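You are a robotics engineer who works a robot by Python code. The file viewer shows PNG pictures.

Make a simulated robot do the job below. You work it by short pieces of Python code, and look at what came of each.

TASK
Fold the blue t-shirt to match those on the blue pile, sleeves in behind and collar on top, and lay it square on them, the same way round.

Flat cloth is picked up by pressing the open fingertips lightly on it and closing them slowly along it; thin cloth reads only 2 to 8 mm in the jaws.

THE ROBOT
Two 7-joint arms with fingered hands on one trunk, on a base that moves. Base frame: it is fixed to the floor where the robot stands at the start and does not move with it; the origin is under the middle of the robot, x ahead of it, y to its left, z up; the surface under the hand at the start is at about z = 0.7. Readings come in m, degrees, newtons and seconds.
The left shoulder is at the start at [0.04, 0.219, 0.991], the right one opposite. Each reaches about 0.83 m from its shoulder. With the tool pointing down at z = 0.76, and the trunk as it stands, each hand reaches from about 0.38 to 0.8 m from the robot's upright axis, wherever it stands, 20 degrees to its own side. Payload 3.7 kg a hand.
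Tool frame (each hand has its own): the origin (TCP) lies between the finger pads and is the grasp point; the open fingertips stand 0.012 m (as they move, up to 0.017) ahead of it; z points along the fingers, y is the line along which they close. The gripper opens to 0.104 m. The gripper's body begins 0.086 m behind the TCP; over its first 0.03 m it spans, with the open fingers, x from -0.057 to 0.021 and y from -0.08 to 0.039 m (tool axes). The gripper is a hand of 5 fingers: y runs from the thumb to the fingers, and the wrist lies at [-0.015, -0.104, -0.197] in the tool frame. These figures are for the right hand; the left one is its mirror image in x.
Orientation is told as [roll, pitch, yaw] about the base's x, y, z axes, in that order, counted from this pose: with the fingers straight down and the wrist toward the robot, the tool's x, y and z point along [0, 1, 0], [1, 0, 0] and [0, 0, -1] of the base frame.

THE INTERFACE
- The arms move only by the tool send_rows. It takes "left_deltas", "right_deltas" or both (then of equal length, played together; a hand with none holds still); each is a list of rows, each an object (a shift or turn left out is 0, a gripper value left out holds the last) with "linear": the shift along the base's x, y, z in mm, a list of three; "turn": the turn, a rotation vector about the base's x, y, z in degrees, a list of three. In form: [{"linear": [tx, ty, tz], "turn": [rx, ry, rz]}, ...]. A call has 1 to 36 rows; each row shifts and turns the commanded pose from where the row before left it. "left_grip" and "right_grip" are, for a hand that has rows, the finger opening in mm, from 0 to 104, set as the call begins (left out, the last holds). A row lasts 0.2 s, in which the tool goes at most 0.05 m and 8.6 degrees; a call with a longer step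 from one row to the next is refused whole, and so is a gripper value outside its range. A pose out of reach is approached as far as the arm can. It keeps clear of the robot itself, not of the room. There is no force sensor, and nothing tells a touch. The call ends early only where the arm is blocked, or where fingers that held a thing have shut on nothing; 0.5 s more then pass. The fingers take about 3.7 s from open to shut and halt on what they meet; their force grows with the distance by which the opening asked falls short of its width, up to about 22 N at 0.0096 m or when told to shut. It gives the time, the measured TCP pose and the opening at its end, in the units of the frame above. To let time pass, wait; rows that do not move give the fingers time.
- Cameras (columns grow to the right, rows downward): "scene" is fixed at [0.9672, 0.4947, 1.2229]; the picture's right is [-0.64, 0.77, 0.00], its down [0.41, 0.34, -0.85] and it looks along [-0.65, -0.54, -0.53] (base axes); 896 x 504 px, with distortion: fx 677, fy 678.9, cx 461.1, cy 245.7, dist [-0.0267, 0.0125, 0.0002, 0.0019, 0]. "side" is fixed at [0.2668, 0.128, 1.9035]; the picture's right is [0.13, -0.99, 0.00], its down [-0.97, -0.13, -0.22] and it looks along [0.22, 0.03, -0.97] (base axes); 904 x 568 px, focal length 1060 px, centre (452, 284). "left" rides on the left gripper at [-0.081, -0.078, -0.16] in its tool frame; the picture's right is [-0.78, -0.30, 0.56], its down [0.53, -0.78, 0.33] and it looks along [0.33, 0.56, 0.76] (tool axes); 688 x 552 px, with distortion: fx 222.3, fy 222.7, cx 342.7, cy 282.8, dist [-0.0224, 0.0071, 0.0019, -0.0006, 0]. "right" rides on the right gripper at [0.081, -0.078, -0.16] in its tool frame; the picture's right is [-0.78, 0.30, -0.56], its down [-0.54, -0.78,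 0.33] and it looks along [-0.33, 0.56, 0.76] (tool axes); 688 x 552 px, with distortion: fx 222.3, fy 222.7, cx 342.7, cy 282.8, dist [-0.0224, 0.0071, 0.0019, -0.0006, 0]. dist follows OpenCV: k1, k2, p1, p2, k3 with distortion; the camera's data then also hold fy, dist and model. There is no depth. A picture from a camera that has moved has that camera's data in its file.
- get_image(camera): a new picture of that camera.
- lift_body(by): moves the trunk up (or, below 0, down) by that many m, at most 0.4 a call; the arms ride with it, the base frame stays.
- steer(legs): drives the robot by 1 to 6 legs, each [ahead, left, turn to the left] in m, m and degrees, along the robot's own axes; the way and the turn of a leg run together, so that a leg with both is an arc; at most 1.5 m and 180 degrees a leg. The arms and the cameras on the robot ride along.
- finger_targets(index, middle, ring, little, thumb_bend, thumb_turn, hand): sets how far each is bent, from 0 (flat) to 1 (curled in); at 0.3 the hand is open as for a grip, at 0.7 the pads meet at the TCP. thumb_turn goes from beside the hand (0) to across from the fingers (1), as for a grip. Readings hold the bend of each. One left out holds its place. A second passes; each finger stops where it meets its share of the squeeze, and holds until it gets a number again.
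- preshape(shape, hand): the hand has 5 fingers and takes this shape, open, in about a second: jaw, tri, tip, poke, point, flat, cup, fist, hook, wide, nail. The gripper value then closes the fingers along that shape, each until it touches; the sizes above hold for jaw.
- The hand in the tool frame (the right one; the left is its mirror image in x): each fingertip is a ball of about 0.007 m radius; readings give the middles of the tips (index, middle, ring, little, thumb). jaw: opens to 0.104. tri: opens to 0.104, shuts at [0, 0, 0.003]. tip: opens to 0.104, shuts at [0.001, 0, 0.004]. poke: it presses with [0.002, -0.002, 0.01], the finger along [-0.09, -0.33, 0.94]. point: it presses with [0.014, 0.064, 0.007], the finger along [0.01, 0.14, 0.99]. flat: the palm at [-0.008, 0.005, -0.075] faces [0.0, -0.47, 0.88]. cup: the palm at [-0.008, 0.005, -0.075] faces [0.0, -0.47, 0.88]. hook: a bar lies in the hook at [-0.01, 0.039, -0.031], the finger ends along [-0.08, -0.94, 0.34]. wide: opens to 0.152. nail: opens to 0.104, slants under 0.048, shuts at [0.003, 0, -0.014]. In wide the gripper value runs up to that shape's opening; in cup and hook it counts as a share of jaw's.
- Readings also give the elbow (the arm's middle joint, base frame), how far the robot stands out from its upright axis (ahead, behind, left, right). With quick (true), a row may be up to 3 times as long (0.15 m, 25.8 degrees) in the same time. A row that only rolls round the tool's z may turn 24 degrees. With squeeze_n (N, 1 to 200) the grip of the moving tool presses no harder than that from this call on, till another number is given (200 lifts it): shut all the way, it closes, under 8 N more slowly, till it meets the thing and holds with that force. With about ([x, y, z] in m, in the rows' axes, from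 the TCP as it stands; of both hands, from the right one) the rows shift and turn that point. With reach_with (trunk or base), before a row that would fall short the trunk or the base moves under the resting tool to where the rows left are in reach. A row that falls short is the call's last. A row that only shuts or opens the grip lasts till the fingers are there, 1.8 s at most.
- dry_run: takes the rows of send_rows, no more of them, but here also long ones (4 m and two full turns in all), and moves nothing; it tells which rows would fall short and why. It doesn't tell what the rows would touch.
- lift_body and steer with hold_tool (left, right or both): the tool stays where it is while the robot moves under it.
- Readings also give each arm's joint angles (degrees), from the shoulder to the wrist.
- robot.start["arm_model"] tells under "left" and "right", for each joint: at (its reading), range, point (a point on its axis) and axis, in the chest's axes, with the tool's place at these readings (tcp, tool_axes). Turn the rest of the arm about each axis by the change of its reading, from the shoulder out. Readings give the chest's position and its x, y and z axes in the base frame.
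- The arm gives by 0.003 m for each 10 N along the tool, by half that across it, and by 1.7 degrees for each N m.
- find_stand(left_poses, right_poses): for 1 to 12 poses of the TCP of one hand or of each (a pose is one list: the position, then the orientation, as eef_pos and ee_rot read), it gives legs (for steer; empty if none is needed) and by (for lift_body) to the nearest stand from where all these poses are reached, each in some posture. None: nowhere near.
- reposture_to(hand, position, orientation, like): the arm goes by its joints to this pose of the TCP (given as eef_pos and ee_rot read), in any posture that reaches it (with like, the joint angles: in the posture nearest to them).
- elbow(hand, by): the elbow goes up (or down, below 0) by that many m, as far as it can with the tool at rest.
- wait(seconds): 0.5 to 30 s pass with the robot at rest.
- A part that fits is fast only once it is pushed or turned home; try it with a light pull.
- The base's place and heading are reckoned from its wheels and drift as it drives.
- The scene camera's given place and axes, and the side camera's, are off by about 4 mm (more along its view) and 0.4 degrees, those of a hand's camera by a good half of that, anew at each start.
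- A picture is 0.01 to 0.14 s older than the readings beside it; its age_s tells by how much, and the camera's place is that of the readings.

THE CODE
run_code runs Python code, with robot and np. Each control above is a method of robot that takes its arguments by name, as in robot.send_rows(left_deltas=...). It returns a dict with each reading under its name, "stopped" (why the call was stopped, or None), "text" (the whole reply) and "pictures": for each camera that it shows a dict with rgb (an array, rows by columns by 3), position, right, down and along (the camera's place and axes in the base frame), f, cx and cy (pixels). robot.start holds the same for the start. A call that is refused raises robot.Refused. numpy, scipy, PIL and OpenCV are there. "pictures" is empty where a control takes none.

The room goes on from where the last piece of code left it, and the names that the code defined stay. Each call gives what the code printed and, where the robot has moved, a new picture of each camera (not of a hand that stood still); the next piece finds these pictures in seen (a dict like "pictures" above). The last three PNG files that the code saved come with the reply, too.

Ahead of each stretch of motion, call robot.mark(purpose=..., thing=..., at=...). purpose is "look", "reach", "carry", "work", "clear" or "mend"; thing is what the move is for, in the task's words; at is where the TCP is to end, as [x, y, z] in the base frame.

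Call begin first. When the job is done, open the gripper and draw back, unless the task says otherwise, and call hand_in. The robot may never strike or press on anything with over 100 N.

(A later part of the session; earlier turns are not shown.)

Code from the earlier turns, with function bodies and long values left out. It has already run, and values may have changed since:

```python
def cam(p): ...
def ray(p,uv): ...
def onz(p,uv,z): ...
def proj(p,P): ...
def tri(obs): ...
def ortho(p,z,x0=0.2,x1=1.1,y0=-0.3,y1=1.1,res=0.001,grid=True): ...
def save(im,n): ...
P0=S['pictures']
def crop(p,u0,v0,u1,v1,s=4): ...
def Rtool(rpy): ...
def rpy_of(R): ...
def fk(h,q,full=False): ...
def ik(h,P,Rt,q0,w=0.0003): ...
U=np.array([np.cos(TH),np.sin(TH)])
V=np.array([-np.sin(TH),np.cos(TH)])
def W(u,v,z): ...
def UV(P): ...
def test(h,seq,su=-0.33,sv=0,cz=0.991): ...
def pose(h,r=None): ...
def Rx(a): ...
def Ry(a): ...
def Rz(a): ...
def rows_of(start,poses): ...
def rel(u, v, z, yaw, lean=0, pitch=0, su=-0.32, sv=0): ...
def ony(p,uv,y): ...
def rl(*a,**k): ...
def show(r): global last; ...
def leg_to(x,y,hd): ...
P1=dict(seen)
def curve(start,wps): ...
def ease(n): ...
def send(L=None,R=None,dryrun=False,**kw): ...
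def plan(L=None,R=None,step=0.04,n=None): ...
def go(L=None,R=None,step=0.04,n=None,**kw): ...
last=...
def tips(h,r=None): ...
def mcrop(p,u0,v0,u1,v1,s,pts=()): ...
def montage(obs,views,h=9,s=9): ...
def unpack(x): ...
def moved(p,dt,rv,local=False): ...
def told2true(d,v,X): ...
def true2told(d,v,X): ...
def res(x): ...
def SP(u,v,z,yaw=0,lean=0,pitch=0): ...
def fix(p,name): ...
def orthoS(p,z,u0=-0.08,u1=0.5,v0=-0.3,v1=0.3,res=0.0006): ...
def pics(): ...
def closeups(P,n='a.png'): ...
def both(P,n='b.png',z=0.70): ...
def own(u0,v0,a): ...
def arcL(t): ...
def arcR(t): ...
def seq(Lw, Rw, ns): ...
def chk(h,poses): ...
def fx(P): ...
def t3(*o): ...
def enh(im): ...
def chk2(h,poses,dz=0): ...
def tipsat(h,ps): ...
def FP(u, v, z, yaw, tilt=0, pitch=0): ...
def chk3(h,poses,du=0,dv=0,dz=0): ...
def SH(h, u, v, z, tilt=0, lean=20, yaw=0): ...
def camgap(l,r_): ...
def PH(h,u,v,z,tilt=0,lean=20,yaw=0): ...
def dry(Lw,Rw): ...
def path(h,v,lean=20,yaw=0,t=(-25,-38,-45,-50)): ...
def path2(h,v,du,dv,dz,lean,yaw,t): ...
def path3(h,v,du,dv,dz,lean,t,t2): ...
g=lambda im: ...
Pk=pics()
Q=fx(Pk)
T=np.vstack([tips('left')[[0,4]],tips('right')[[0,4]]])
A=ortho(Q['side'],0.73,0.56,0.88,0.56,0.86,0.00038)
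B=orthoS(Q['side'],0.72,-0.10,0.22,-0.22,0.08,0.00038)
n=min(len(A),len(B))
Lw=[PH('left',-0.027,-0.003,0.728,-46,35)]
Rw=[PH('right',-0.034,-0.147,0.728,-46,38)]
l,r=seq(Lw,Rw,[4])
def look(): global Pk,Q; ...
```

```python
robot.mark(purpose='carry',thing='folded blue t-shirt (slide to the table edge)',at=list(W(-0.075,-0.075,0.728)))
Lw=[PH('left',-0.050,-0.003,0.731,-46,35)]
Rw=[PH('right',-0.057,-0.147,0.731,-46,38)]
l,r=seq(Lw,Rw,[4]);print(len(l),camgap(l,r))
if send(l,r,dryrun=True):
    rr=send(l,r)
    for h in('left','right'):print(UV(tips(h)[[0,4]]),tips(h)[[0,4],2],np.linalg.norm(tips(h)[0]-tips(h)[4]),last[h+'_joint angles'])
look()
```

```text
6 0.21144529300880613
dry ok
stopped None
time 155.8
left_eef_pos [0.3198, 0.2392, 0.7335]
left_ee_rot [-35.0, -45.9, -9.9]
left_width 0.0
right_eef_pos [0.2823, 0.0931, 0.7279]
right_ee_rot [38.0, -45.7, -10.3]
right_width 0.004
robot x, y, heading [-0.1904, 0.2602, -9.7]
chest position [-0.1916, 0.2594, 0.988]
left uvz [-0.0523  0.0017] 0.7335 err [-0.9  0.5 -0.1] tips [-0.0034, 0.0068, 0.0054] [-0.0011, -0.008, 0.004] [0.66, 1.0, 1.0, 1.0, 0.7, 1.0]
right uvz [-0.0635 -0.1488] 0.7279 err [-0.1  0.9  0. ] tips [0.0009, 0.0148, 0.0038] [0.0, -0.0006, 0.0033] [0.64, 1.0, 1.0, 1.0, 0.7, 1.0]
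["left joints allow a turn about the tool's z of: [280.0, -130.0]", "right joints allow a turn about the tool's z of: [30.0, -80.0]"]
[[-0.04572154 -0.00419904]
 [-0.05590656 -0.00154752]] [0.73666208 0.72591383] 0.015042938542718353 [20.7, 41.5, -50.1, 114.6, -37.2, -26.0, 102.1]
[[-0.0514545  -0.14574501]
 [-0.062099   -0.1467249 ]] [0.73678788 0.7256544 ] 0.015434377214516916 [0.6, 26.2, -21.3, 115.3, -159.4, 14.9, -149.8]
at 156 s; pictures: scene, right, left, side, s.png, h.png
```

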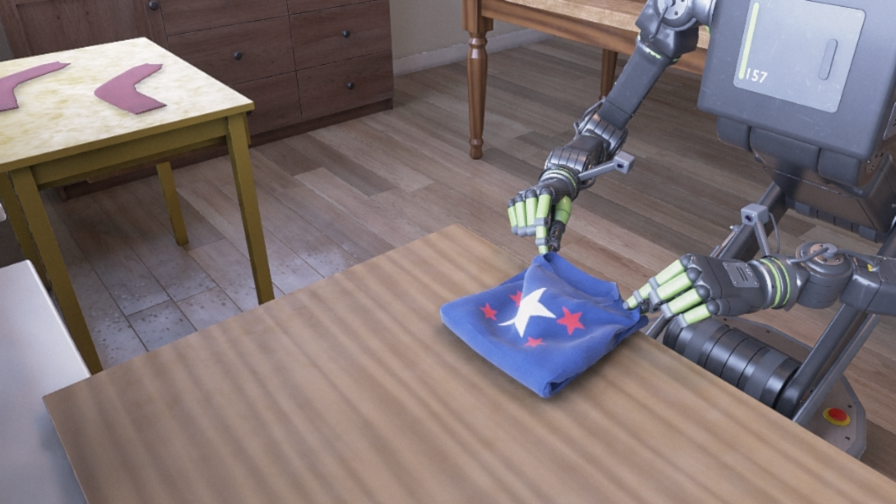

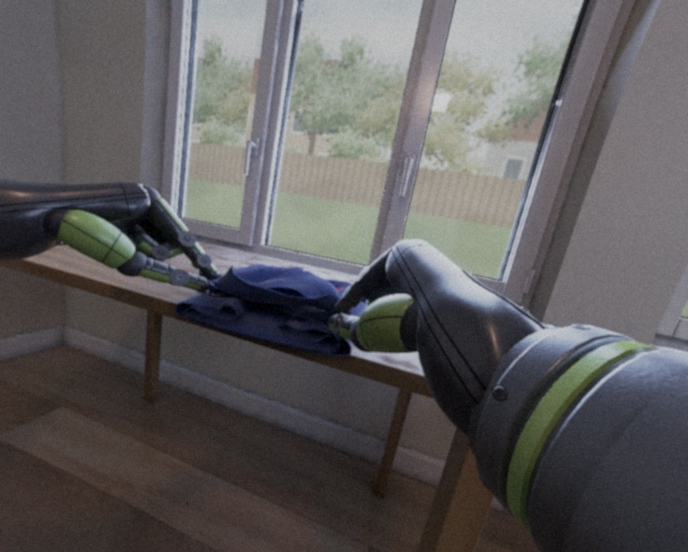

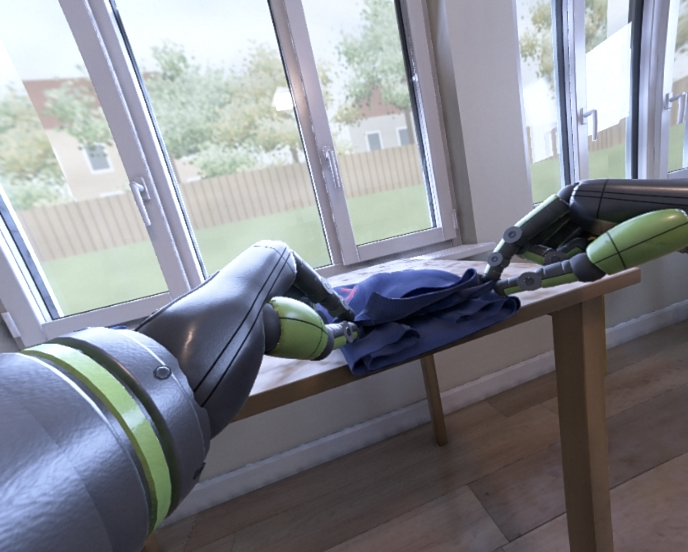

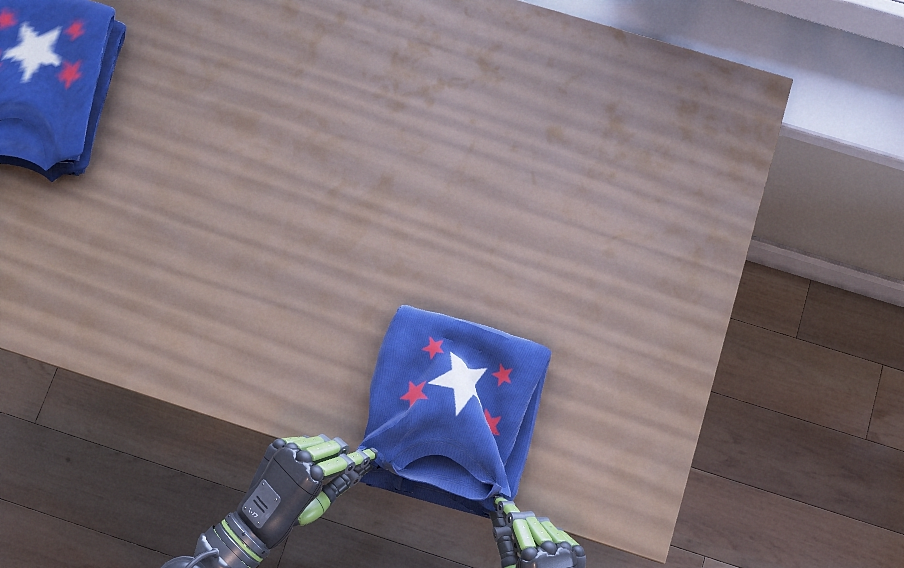

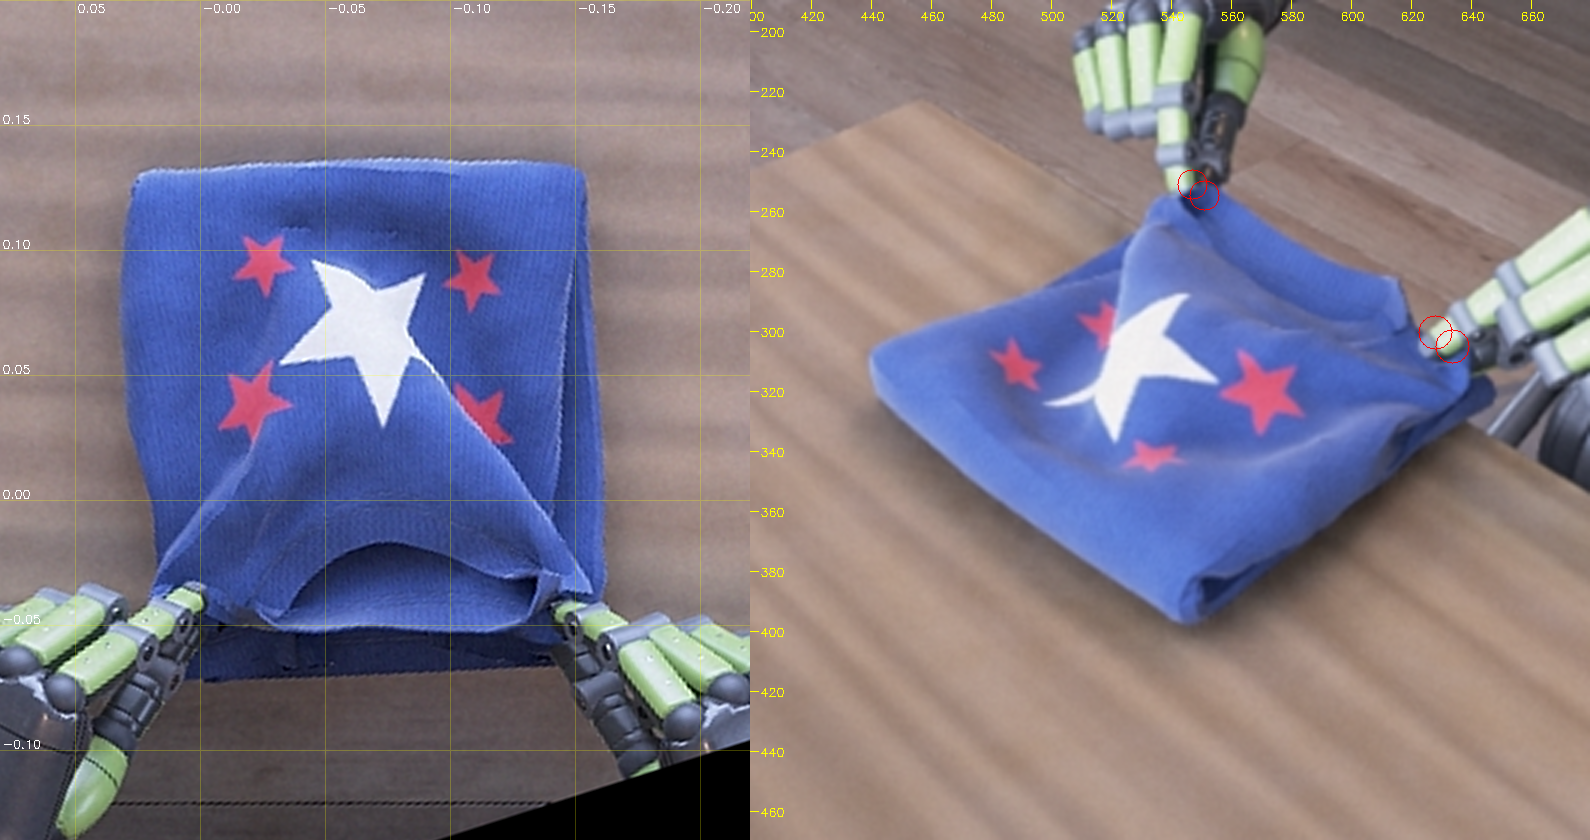

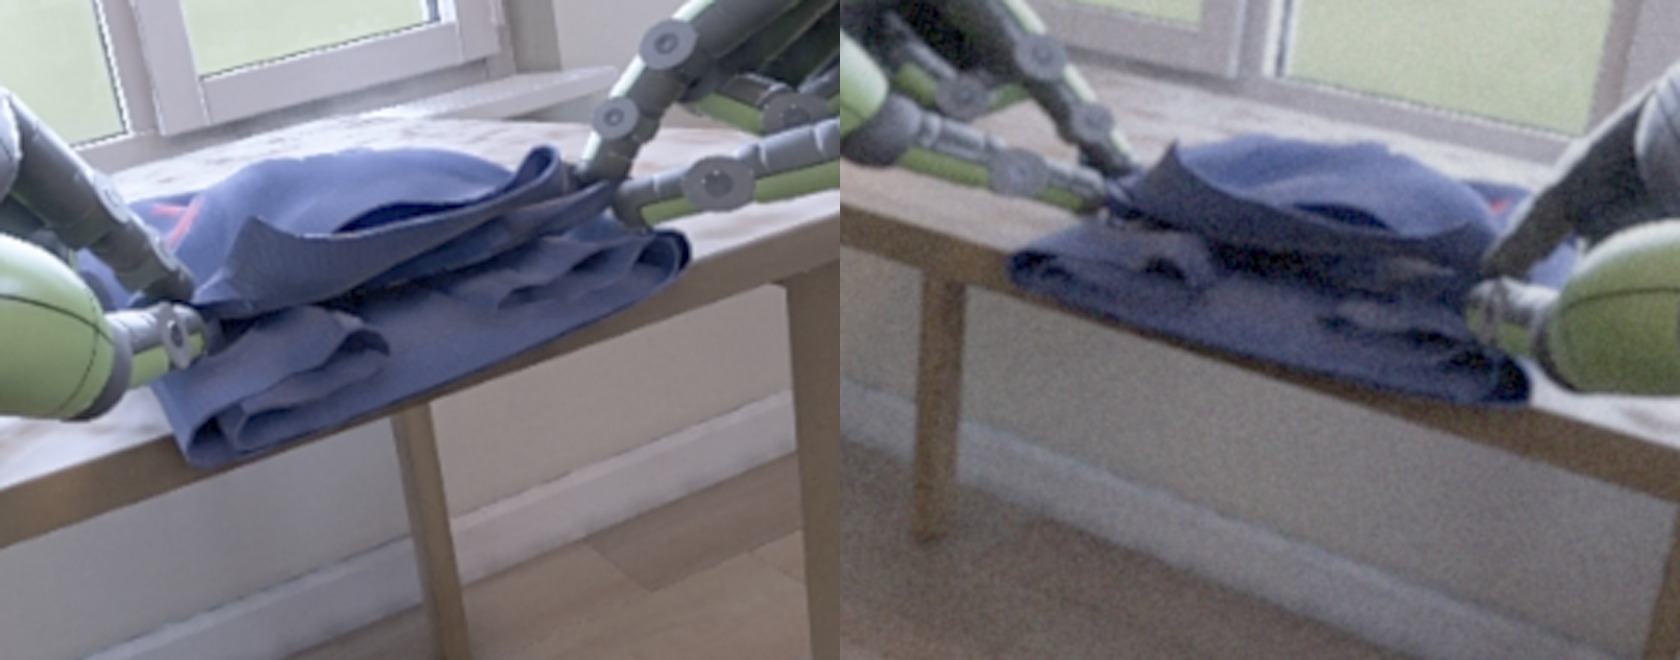

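```python
def s2(x,y,z=0.715,u1=0.20,v1=0.08,res=0.0004):
    return tuple(proj(Q['side'],[W(u1-y*res,v1-x*res,z)])[0][0])
def c2(x,y): return (400+(x-750)/3,190+y/3)
for n,a,b in[('white near tip',(383,427),(1190,293)),('white far-left',(312,260),(1115,442)),('white left arm',(279,364),(1218,382)),('white far-right',(426,274),(1045,406)),('red far L',(262,265),(1155,456)),('red far R',(472,280),(1015,365)),('red near L',(254,402),(1262,392)),('red near R',(486,418),(1100,322)),('fold L',(135,175),(1185,600)),('fold R',(583,170),(872,355))]:
    print(n,end=' ');t3(('side',s2(*a)),('scene',c2(*b)))
```

```text
white near tip [ 0.0257 -0.074   0.7497] [0.0003, 0.0003]
white far-left [ 0.0943 -0.0454  0.7264] [0.0, 0.0]
white left arm [ 0.0513 -0.0333  0.7413] [0.0, 0.0]
white far-right [ 0.09   -0.0899  0.7148] [0.0007, 0.0007]
red far L [ 0.0919 -0.0261  0.7305] [0.0003, 0.0003]
red far R [ 0.0873 -0.1092  0.7225] [0.0006, 0.0006]
red near L [ 0.037  -0.023   0.7354] [0.0002, 0.0002]
red near R [ 0.0332 -0.1149  0.7157] [0.0007, 0.0007]
fold L [0.1293 0.0259 0.7182] [0.0003, 0.0003]
fold R [ 0.1297 -0.1521  0.7236] [0.001, 0.001]
at 156 s; pictures: none, as the robot has not moved
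```

```python
Lw=[PH('left',-0.074,-0.002,0.726,-48,35)]
Rw=[PH('right',-0.085,-0.147,0.726,-48,39)]
l,r=seq(Lw,Rw,[4]);print(len(l),camgap(l,r))
if send(l,r,dryrun=True):
    rr=send(l,r)
    for h in('left','right'):print(UV(tips(h)[[0,4]]),tips(h)[[0,4],2],np.linalg.norm(tips(h)[0]-tips(h)[4]),last[h+'_joint angles'])
look()
```

```text
6 0.2118374495752337
dry ok
stopped None
time 157.5
left_eef_pos [0.2967, 0.2447, 0.7285]
left_ee_rot [-35.3, -48.1, -9.9]
left_width 0.0
right_eef_pos [0.2548, 0.0983, 0.723]
right_ee_rot [38.7, -47.9, -9.8]
right_width 0.004
robot x, y, heading [-0.1904, 0.2602, -9.7]
chest position [-0.1922, 0.2596, 0.988]
left uvz [-0.076  0.003] 0.7285 err [-0.4  0.8 -0. ] tips [-0.0034, 0.0068, 0.0054] [-0.0011, -0.008, 0.004] [0.66, 1.0, 1.0, 1.0, 0.7, 1.0]
right uvz [-0.0915 -0.1485] 0.723 err [-0.2  1.3  0.4] tips [0.0009, 0.0148, 0.0038] [0.0, -0.0006, 0.0033] [0.64, 1.0, 1.0, 1.0, 0.7, 1.0]
["left joints allow a turn about the tool's z of: [270.0, -120.0]", "right joints allow a turn about the tool's z of: [30.0, -70.0]"]
[[-0.06957717 -0.00284863]
 [-0.07933161 -0.00019655]] [0.73193019 0.72078984] 0.015042938542718287 [13.0, 40.7, -45.7, 117.1, -45.3, -23.8, 104.3]
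[[-0.07984495 -0.14531515]
 [-0.09003607 -0.14638353]] [0.73237026 0.72082818] 0.015434377214516954 [-4.8, 27.5, -21.0, 117.8, -160.5, 9.8, -150.8]
at 158 s; pictures: scene, right, left, side, s.png, h.png
```

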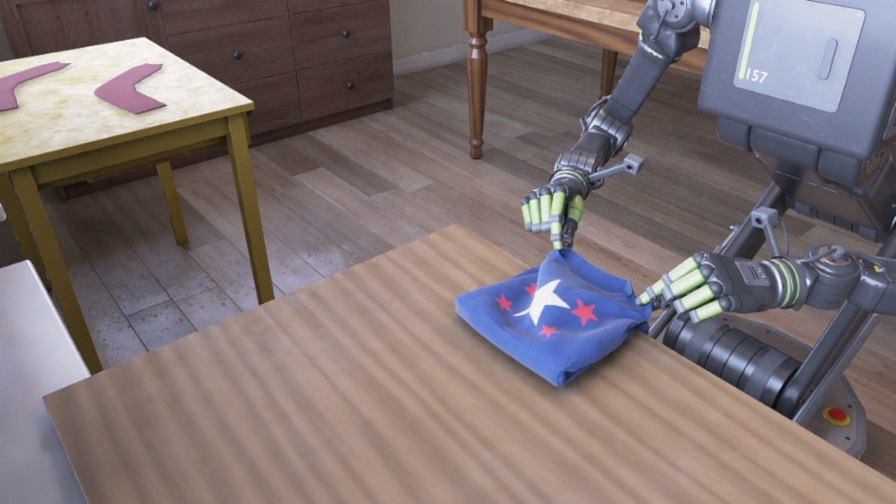

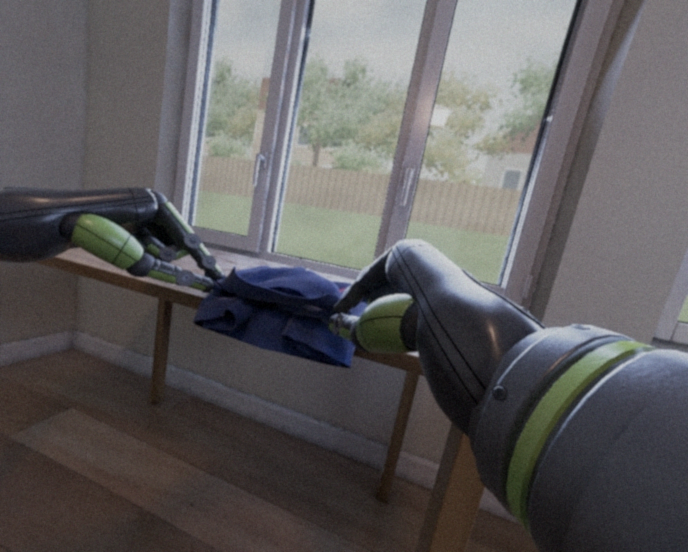

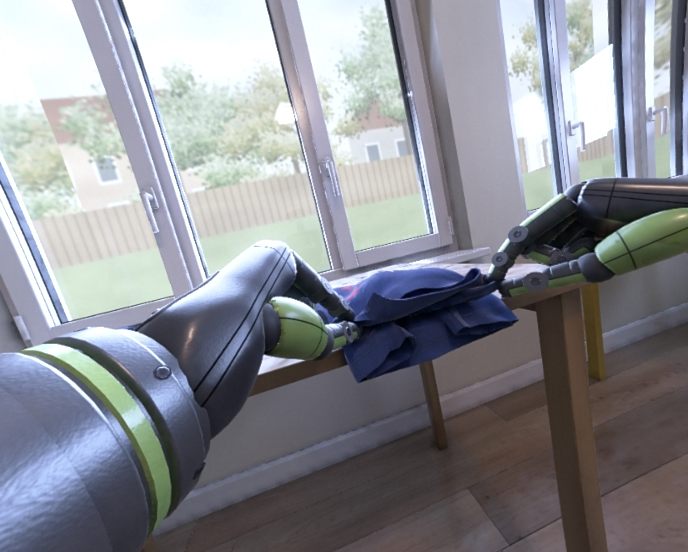

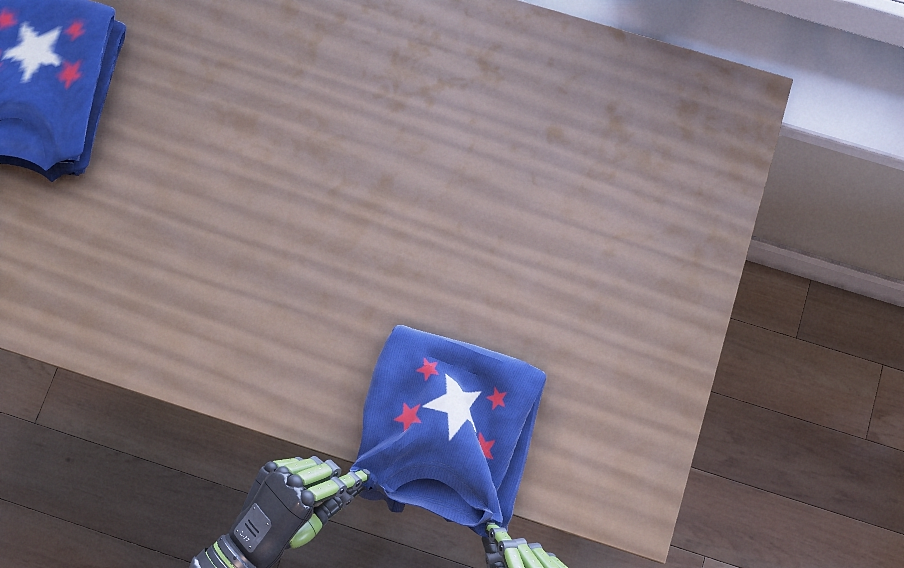

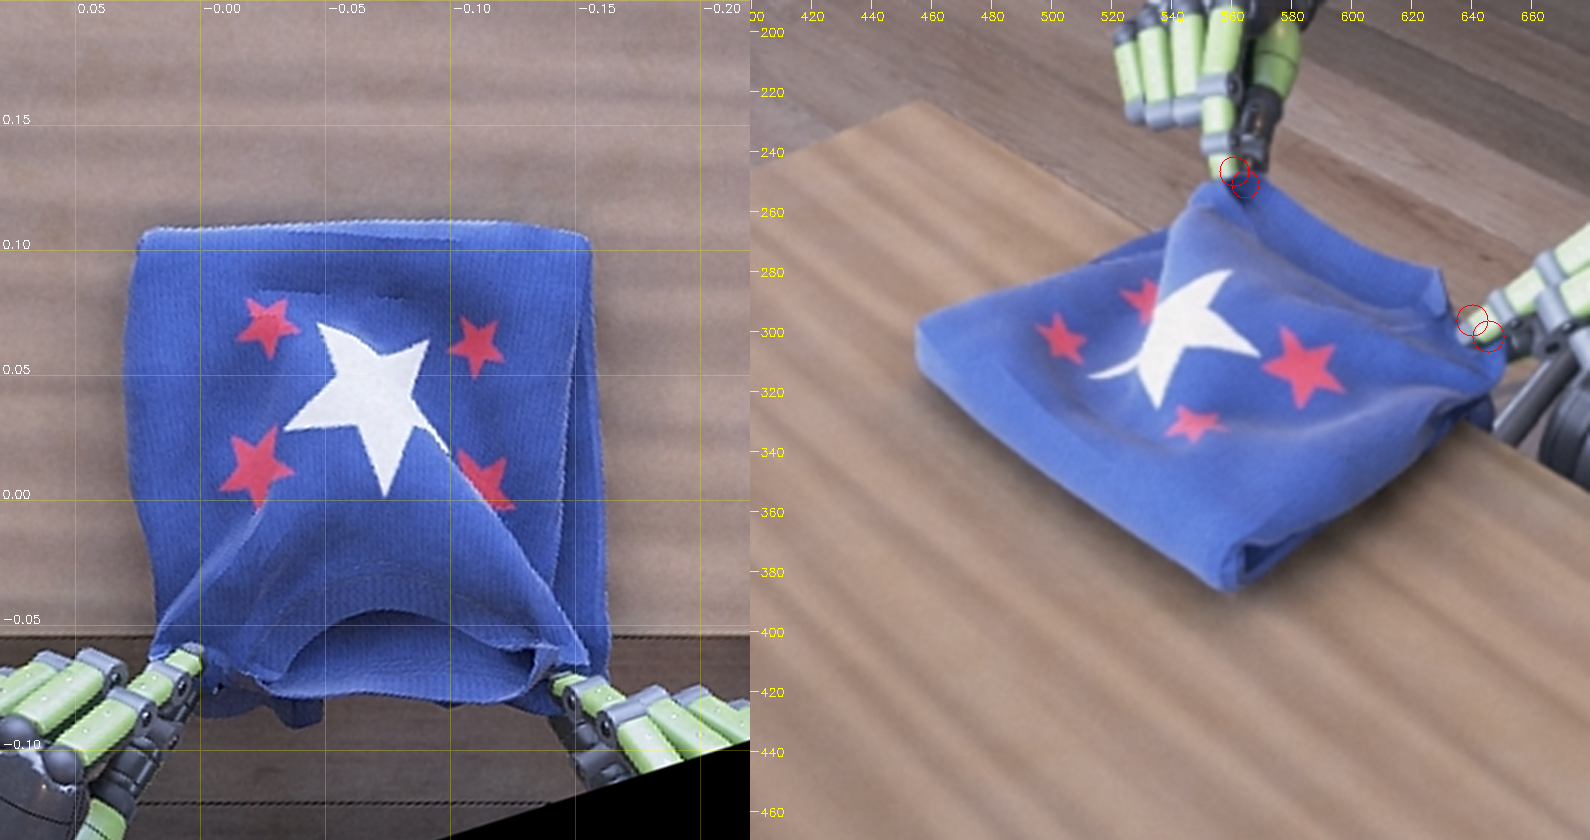

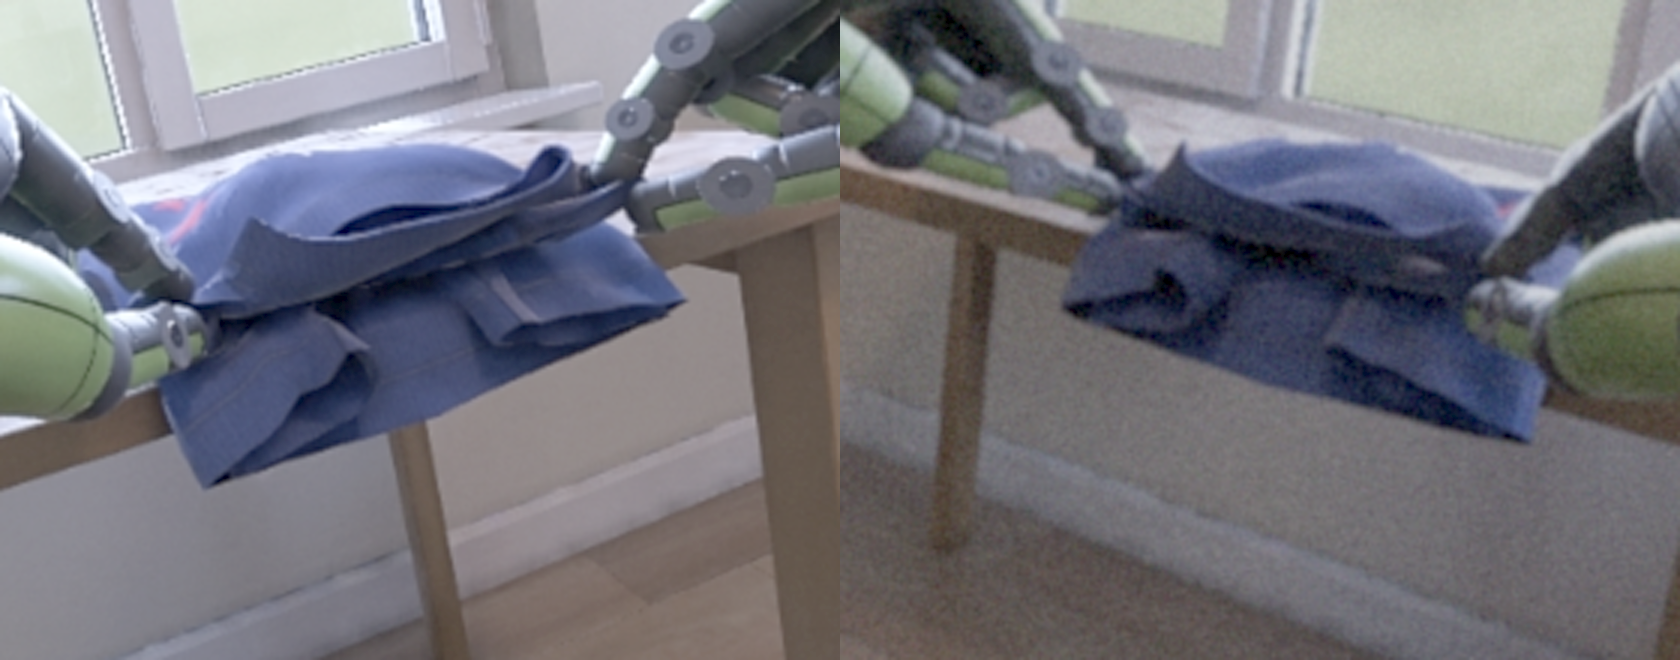

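```python
robot.mark(purpose='clear',thing='shoulder corners of the blue t-shirt',at=list(W(-0.115,-0.073,0.712)))
Lw=[SH('left',-0.078,0.003,0.726,-48,35),SH('left',-0.110,0.004,0.711,-50,36)]
Rw=[SH('right',-0.092,-0.1485,0.722,-48,39),SH('right',-0.120,-0.1495,0.711,-50,40)]
l,r=seq(Lw,Rw,[4,4]);print(len(l),camgap(l,r))
if send(l,r,dryrun=True):
    rr=send(l,r,left_grip=30,right_grip=30)
    for h in('left','right'):print(UV(tips(h)[[0,4]]),tips(h)[[0,4],2],np.linalg.norm(tips(h)[0]-tips(h)[4]),last[h+'_joint angles'])
look()
```

```text
10 0.21508865932279145
dry ok
stopped None
time 162.1
left_eef_pos [0.2637, 0.2521, 0.7118]
left_ee_rot [-36.0, -50.0, -10.0]
left_width 0.0316
right_eef_pos [0.2262, 0.1025, 0.7108]
right_ee_rot [40.1, -49.9, -10.4]
right_width 0.0317
robot x, y, heading [-0.1904, 0.2602, -9.7]
chest position [-0.1926, 0.2596, 0.9877]
left uvz [-0.1097  0.0045] 0.7118 err [0.3 0.5 0.8] tips [-0.0006, 0.0229, 0.0037] [-0.0005, -0.0236, 0.003] [0.58, 0.93, 0.95, 0.96, 0.58, 1.0]
right uvz [-0.1204 -0.1493] 0.7108 err [-0.4  0.2 -0.2] tips [0.0003, 0.0218, 0.0041] [0.0001, -0.023, 0.0033] [0.58, 0.93, 0.95, 0.96, 0.58, 1.0]
["left joints allow a turn about the tool's z of: [260.0, -120.0]", "right joints allow a turn about the tool's z of: [30.0, -60.0]"]
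[[-0.09299588  0.00189166]
 [-0.12327511  0.00233117]] [0.72764501 0.69235018] 0.0465053760333147 [1.7, 38.4, -39.4, 118.6, -59.9, -18.7, 111.2]
[[-0.10411941 -0.14655024]
 [-0.13334879 -0.14706549]] [0.72557967 0.69162237] 0.04480758864299662 [-11.0, 28.2, -20.8, 118.8, -161.7, 2.8, -152.1]
at 162 s; pictures: scene, right, left, side, s.png, h.png
```

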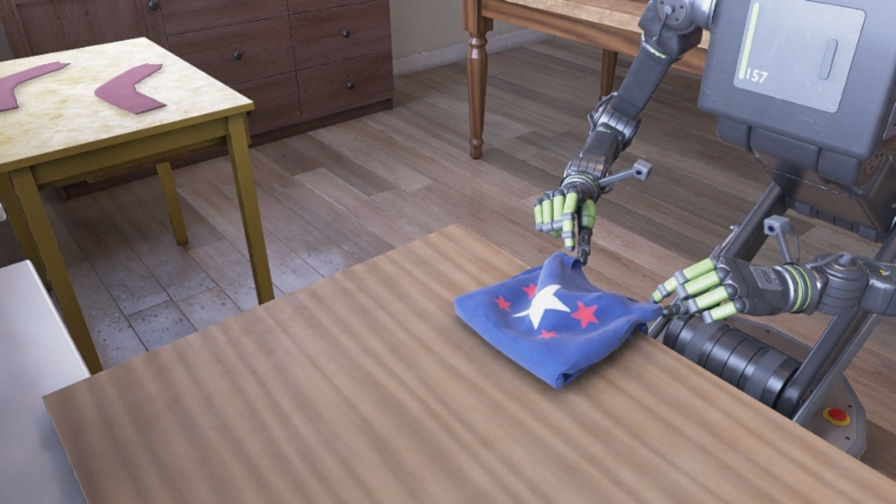

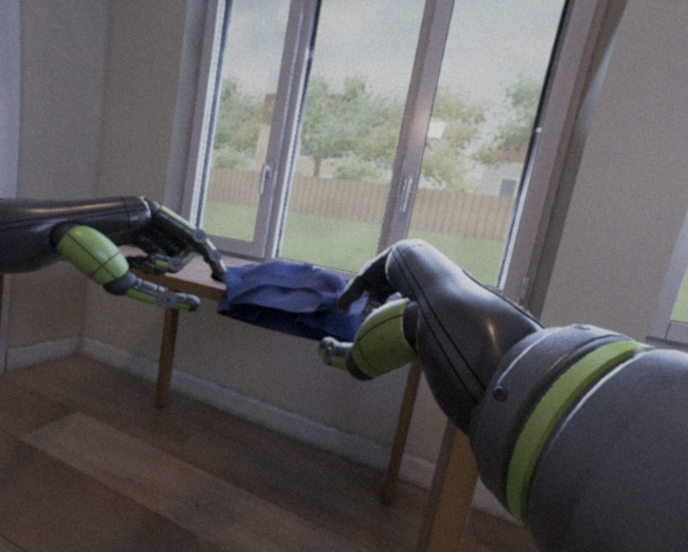

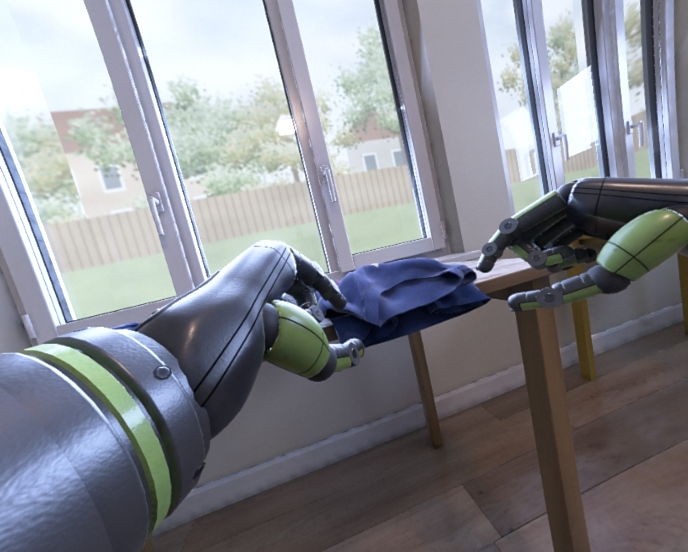

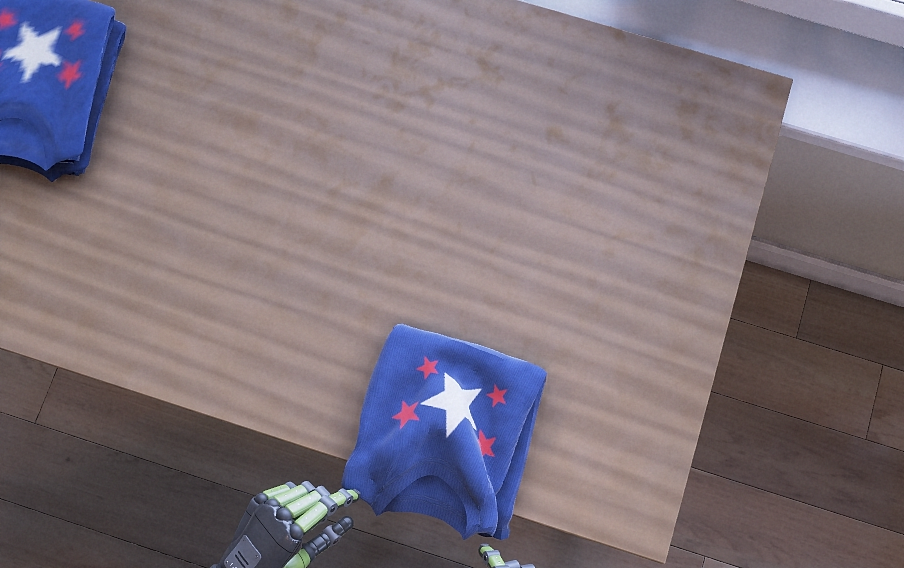

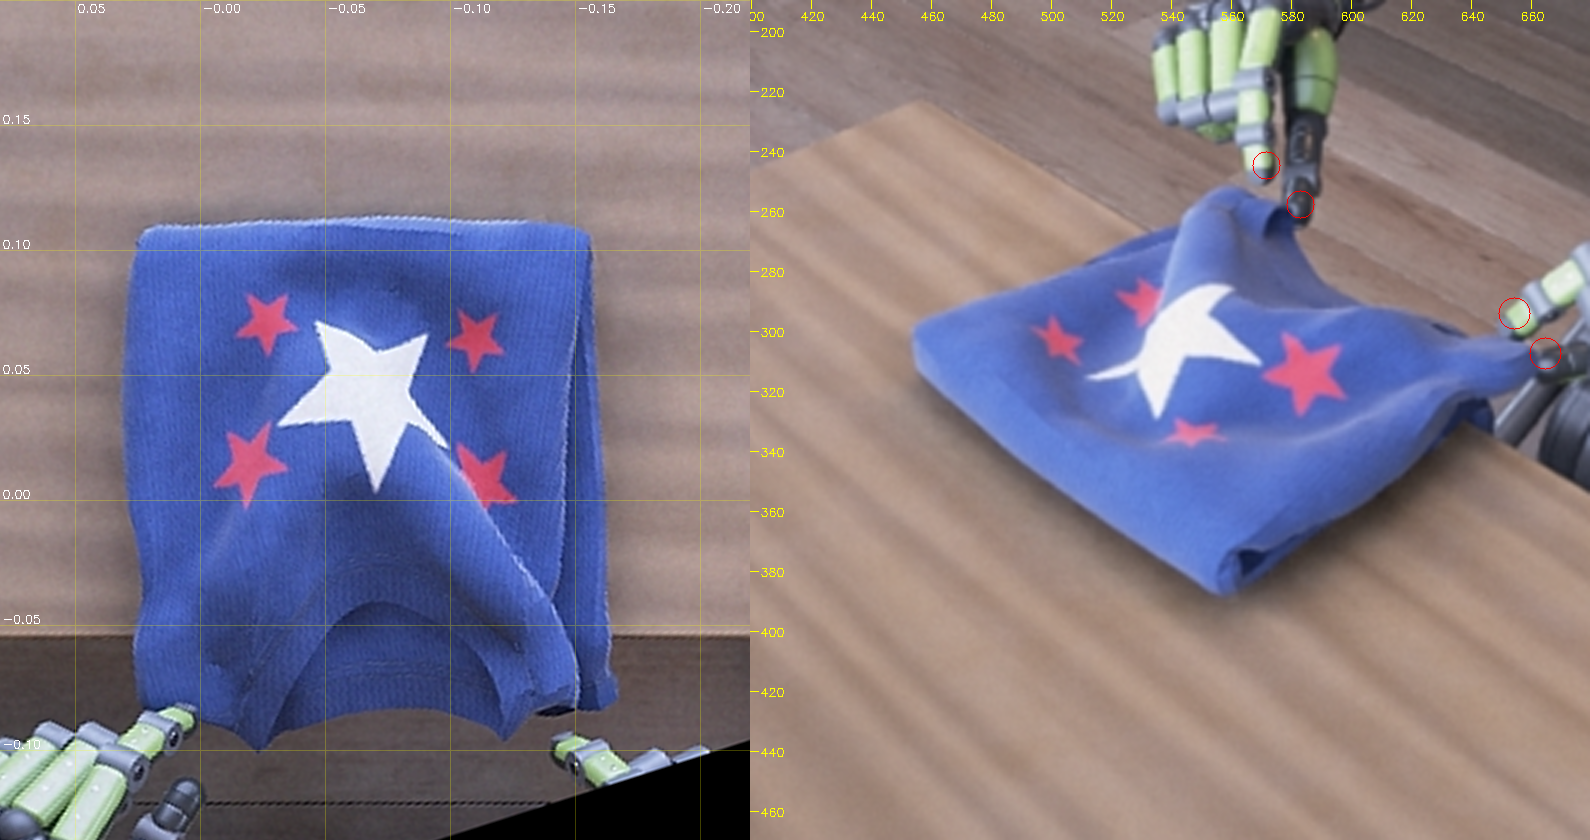

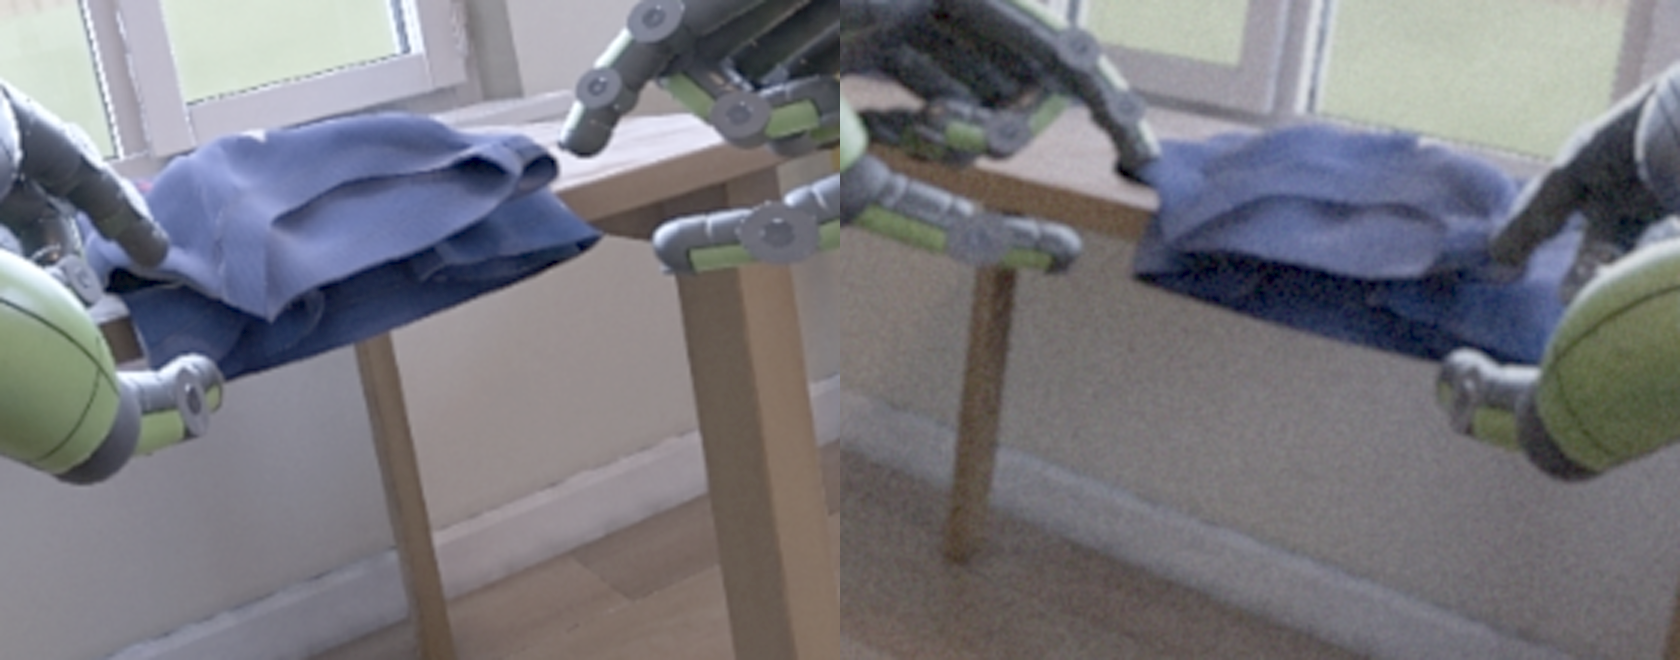

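```python
def gm(p,*a,**k):
    q=dict(p);q['rgb']=g(p['rgb']);return mcrop(q,*a,**k)
T=np.vstack([tips('left')[[0,4]],tips('right')[[0,4]]])
save(np.vstack([gm(Q['left'],310,245,530,375,7,T),gm(Q['right'],170,245,390,375,7,T)]),'h.png')
save(np.hstack([mcrop(Q['side'],310,440,540,568,7,T)]),'s.png')
```

```text
at 162 s; pictures: h.png, s.png
```

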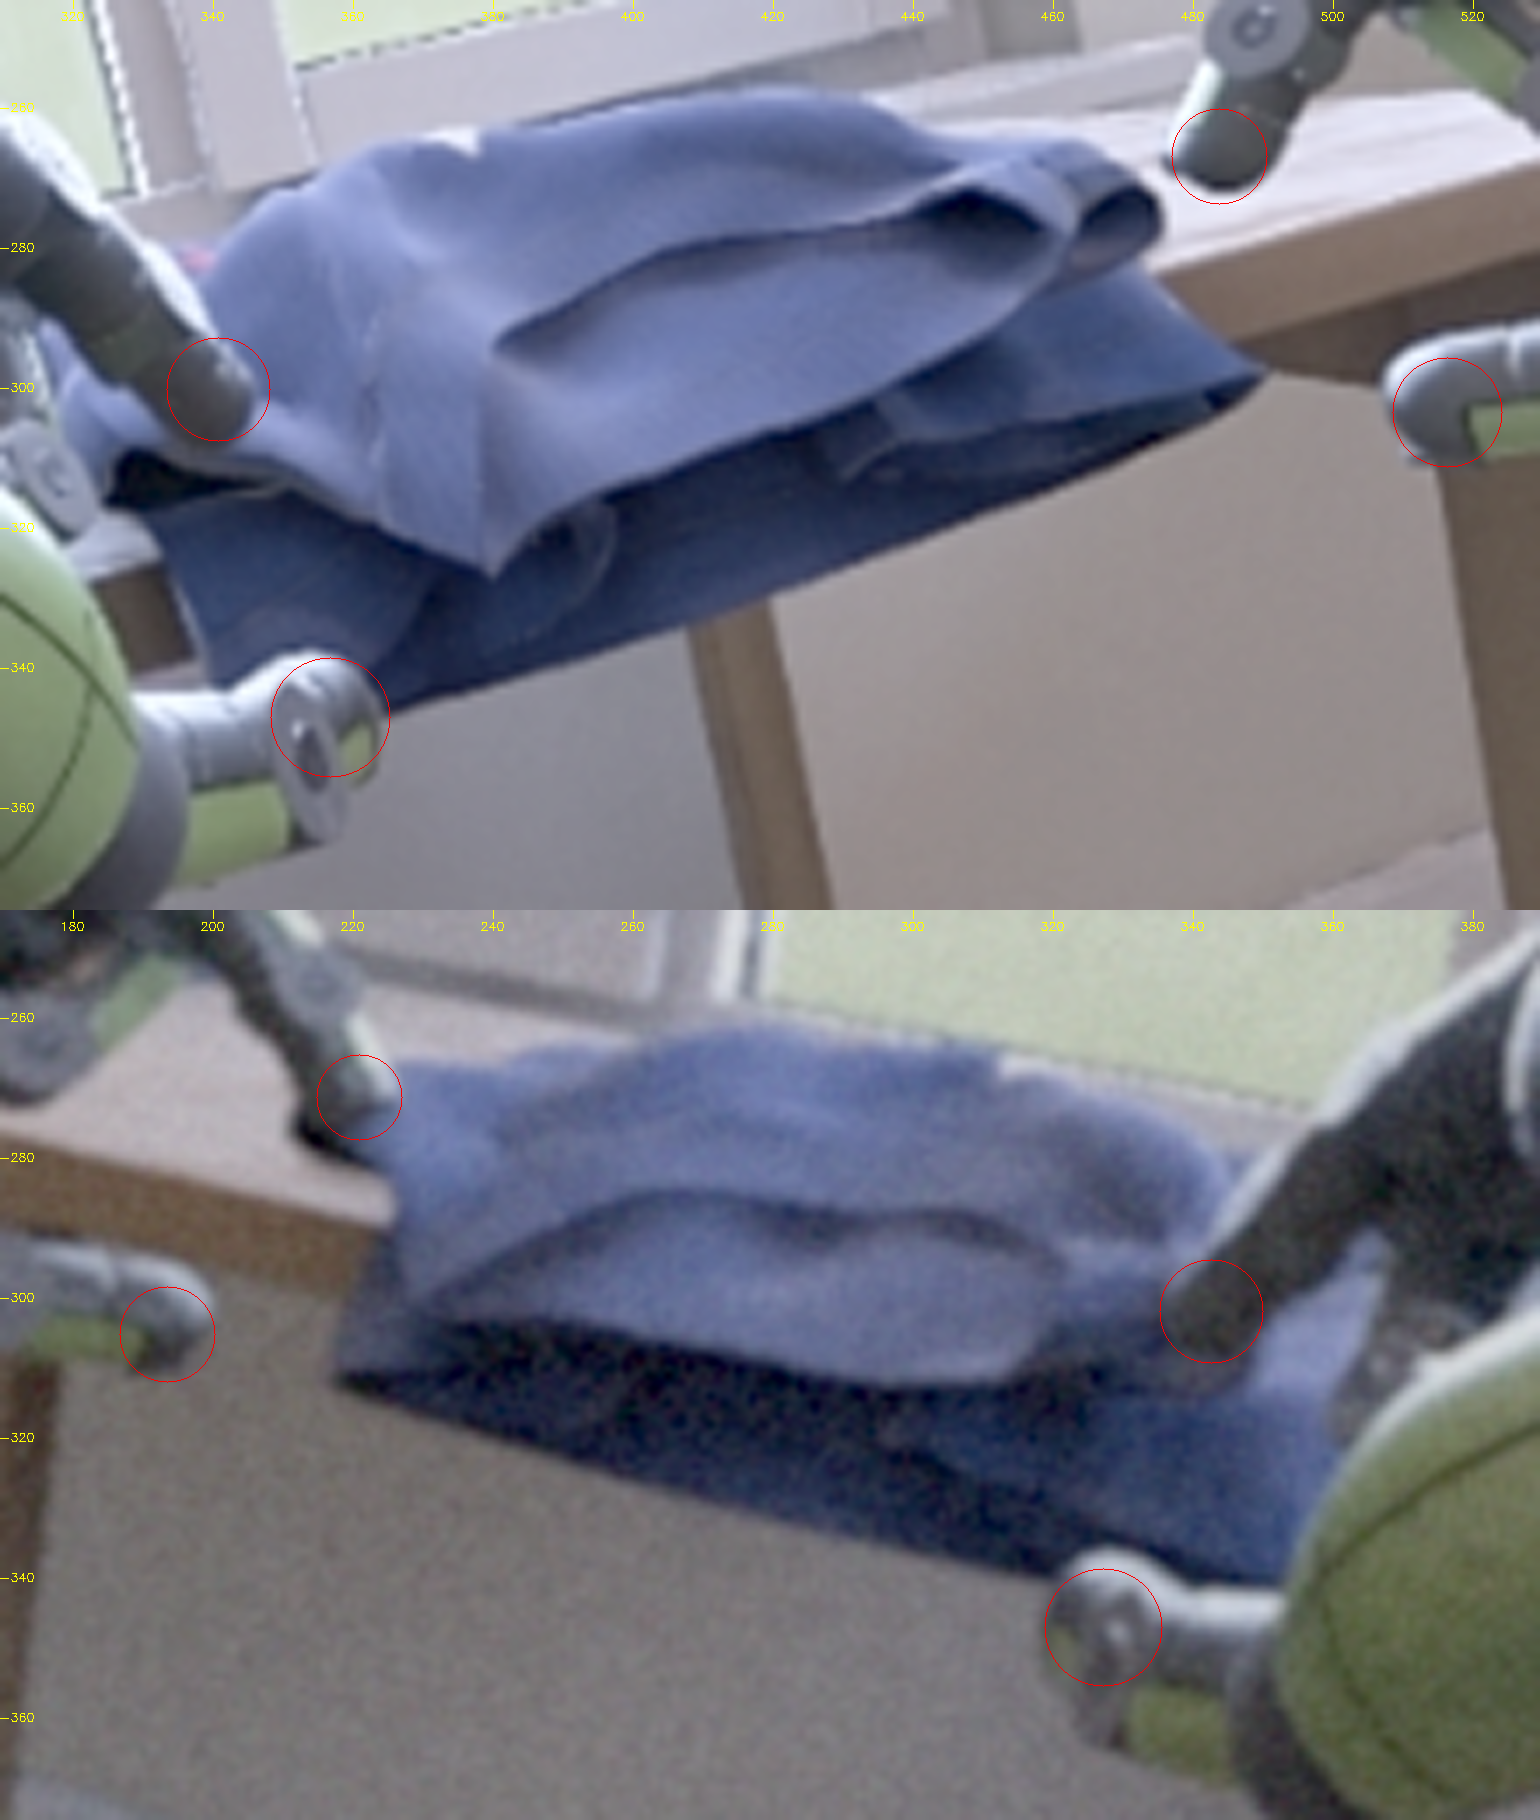

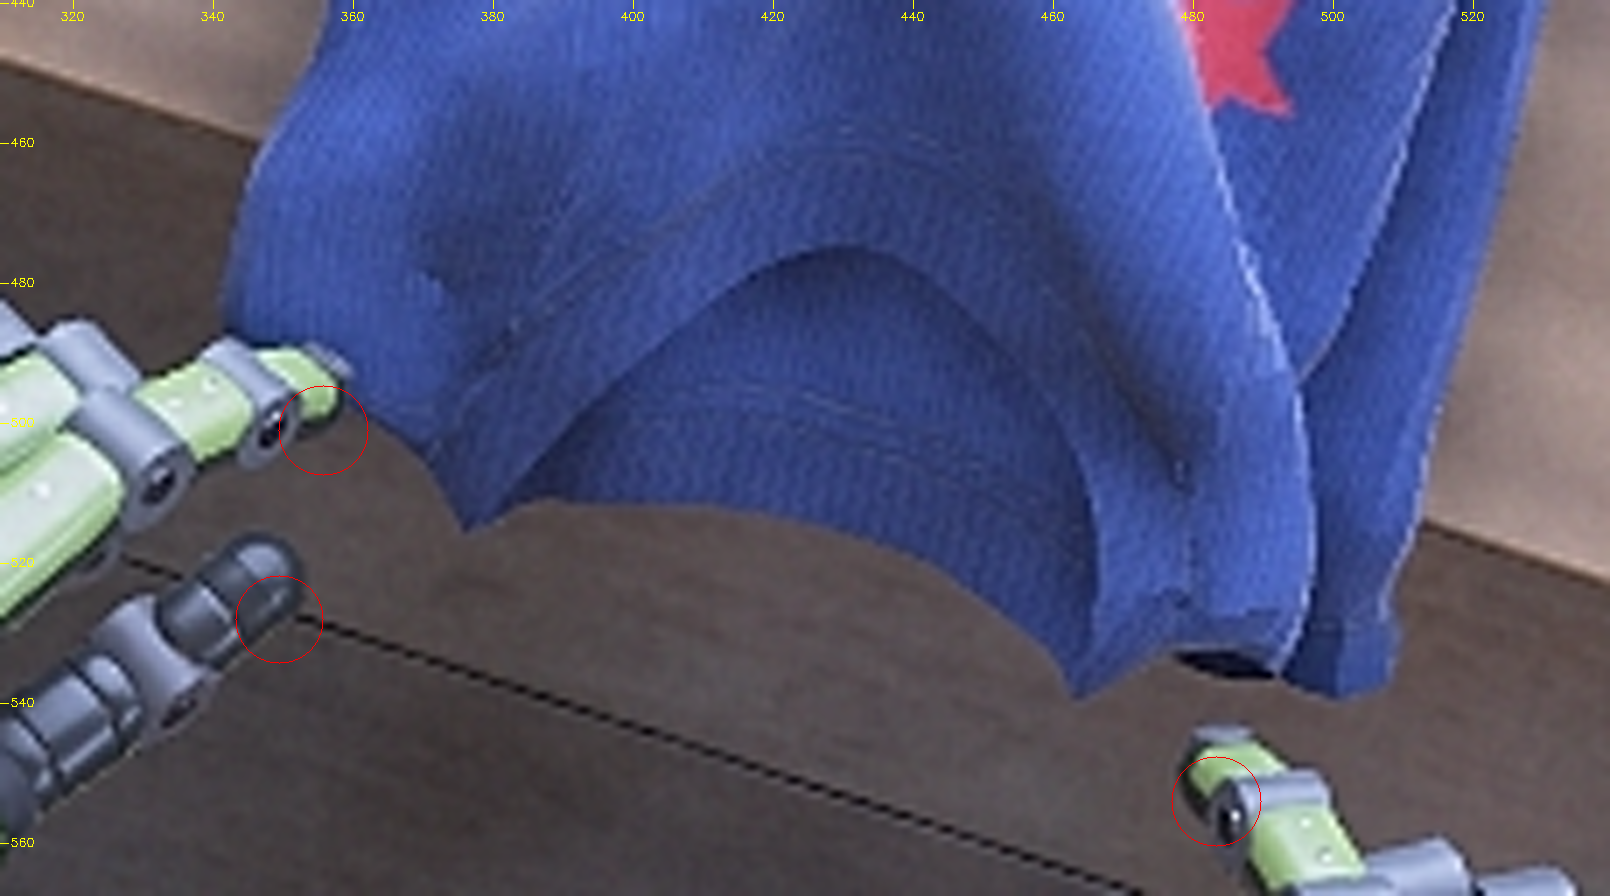

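```python
DR=np.r_[0.0068*U+0.0005*V,0]
Q['sideT']=dict(Q['side']);Q['sideT']['position']=np.array(Q['side']['position'])-DR
Q['sceneT']=dict(Q['scene']);Q['sceneT']['position']=np.array(Q['scene']['position'])-DR
print('hem R',end='');t3(('left',(490.5,298)),('sideT',(508,538)))
print('hem L',end='');t3(('left',(342,351)),('right',(217,311.5)))
print('neck L',end='');t3(('left',(380,327)),('right',(229,299)),('sideT',(376.5,515)))
print('neck R',end='');t3(('left',(462,278)),('sideT',(464,539)))
print('sh R',end='');t3(('left',(476,276)),('sideT',(495,533)))
print('sh L',end='');t3(('left',(325,315)),('right',(212,276)),('sideT',(342,485)))
print('edge',UV(onz(Q['sideT'],(346,460),0.696)),UV(onz(Q['sideT'],(513,514),0.696)))
print('edge L',end='');t3(('left',(332.5,324.5)),('right',(225,290)))
for px in[(478,287),(530,268)]:print(UV(onz(Q['left'],px,0.696)))
print(last['left_fingertips'],last['right_fingertips'])
```

```text
hem R[-0.0858 -0.1682  0.6852] [0.0015, 0.0015]
hem L[-0.0817  0.0105  0.676 ] [0.0005, 0.0005]
neck L[-0.1073 -0.0243  0.7002] [0.0028, 0.0027, 0.0014]
neck R[-0.102  -0.1222  0.7198] [0.0006, 0.0006]
sh R[-0.0858 -0.1526  0.7142] [0.0004, 0.0004]
sh L[-0.0876  0.0202  0.7179] [0.0017, 0.0016, 0.0021]
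edge [[-0.0607045   0.02937304]] [[-0.06034999 -0.1664895 ]]
edge L[-0.0706  0.0126  0.7015] [0.0004, 0.0004]
[[-0.06645792 -0.16936454]]
[[-0.0471181  -0.27394903]]
[[-0.0006, 0.0229, 0.0037], [0.0085, -0.004, -0.0474], [0.0247, -0.0071, -0.0552], [0.0366, -0.0091, -0.0621], [-0.0005, -0.0236, 0.003]] [[0.0003, 0.0218, 0.0041], [-0.0095, -0.0043, -0.0482], [-0.0258, -0.0072, -0.0556], [-0.0363, -0.0089, -0.0624], [0.0001, -0.023, 0.0033]]
at 162 s; pictures: none, as the robot has not moved
```

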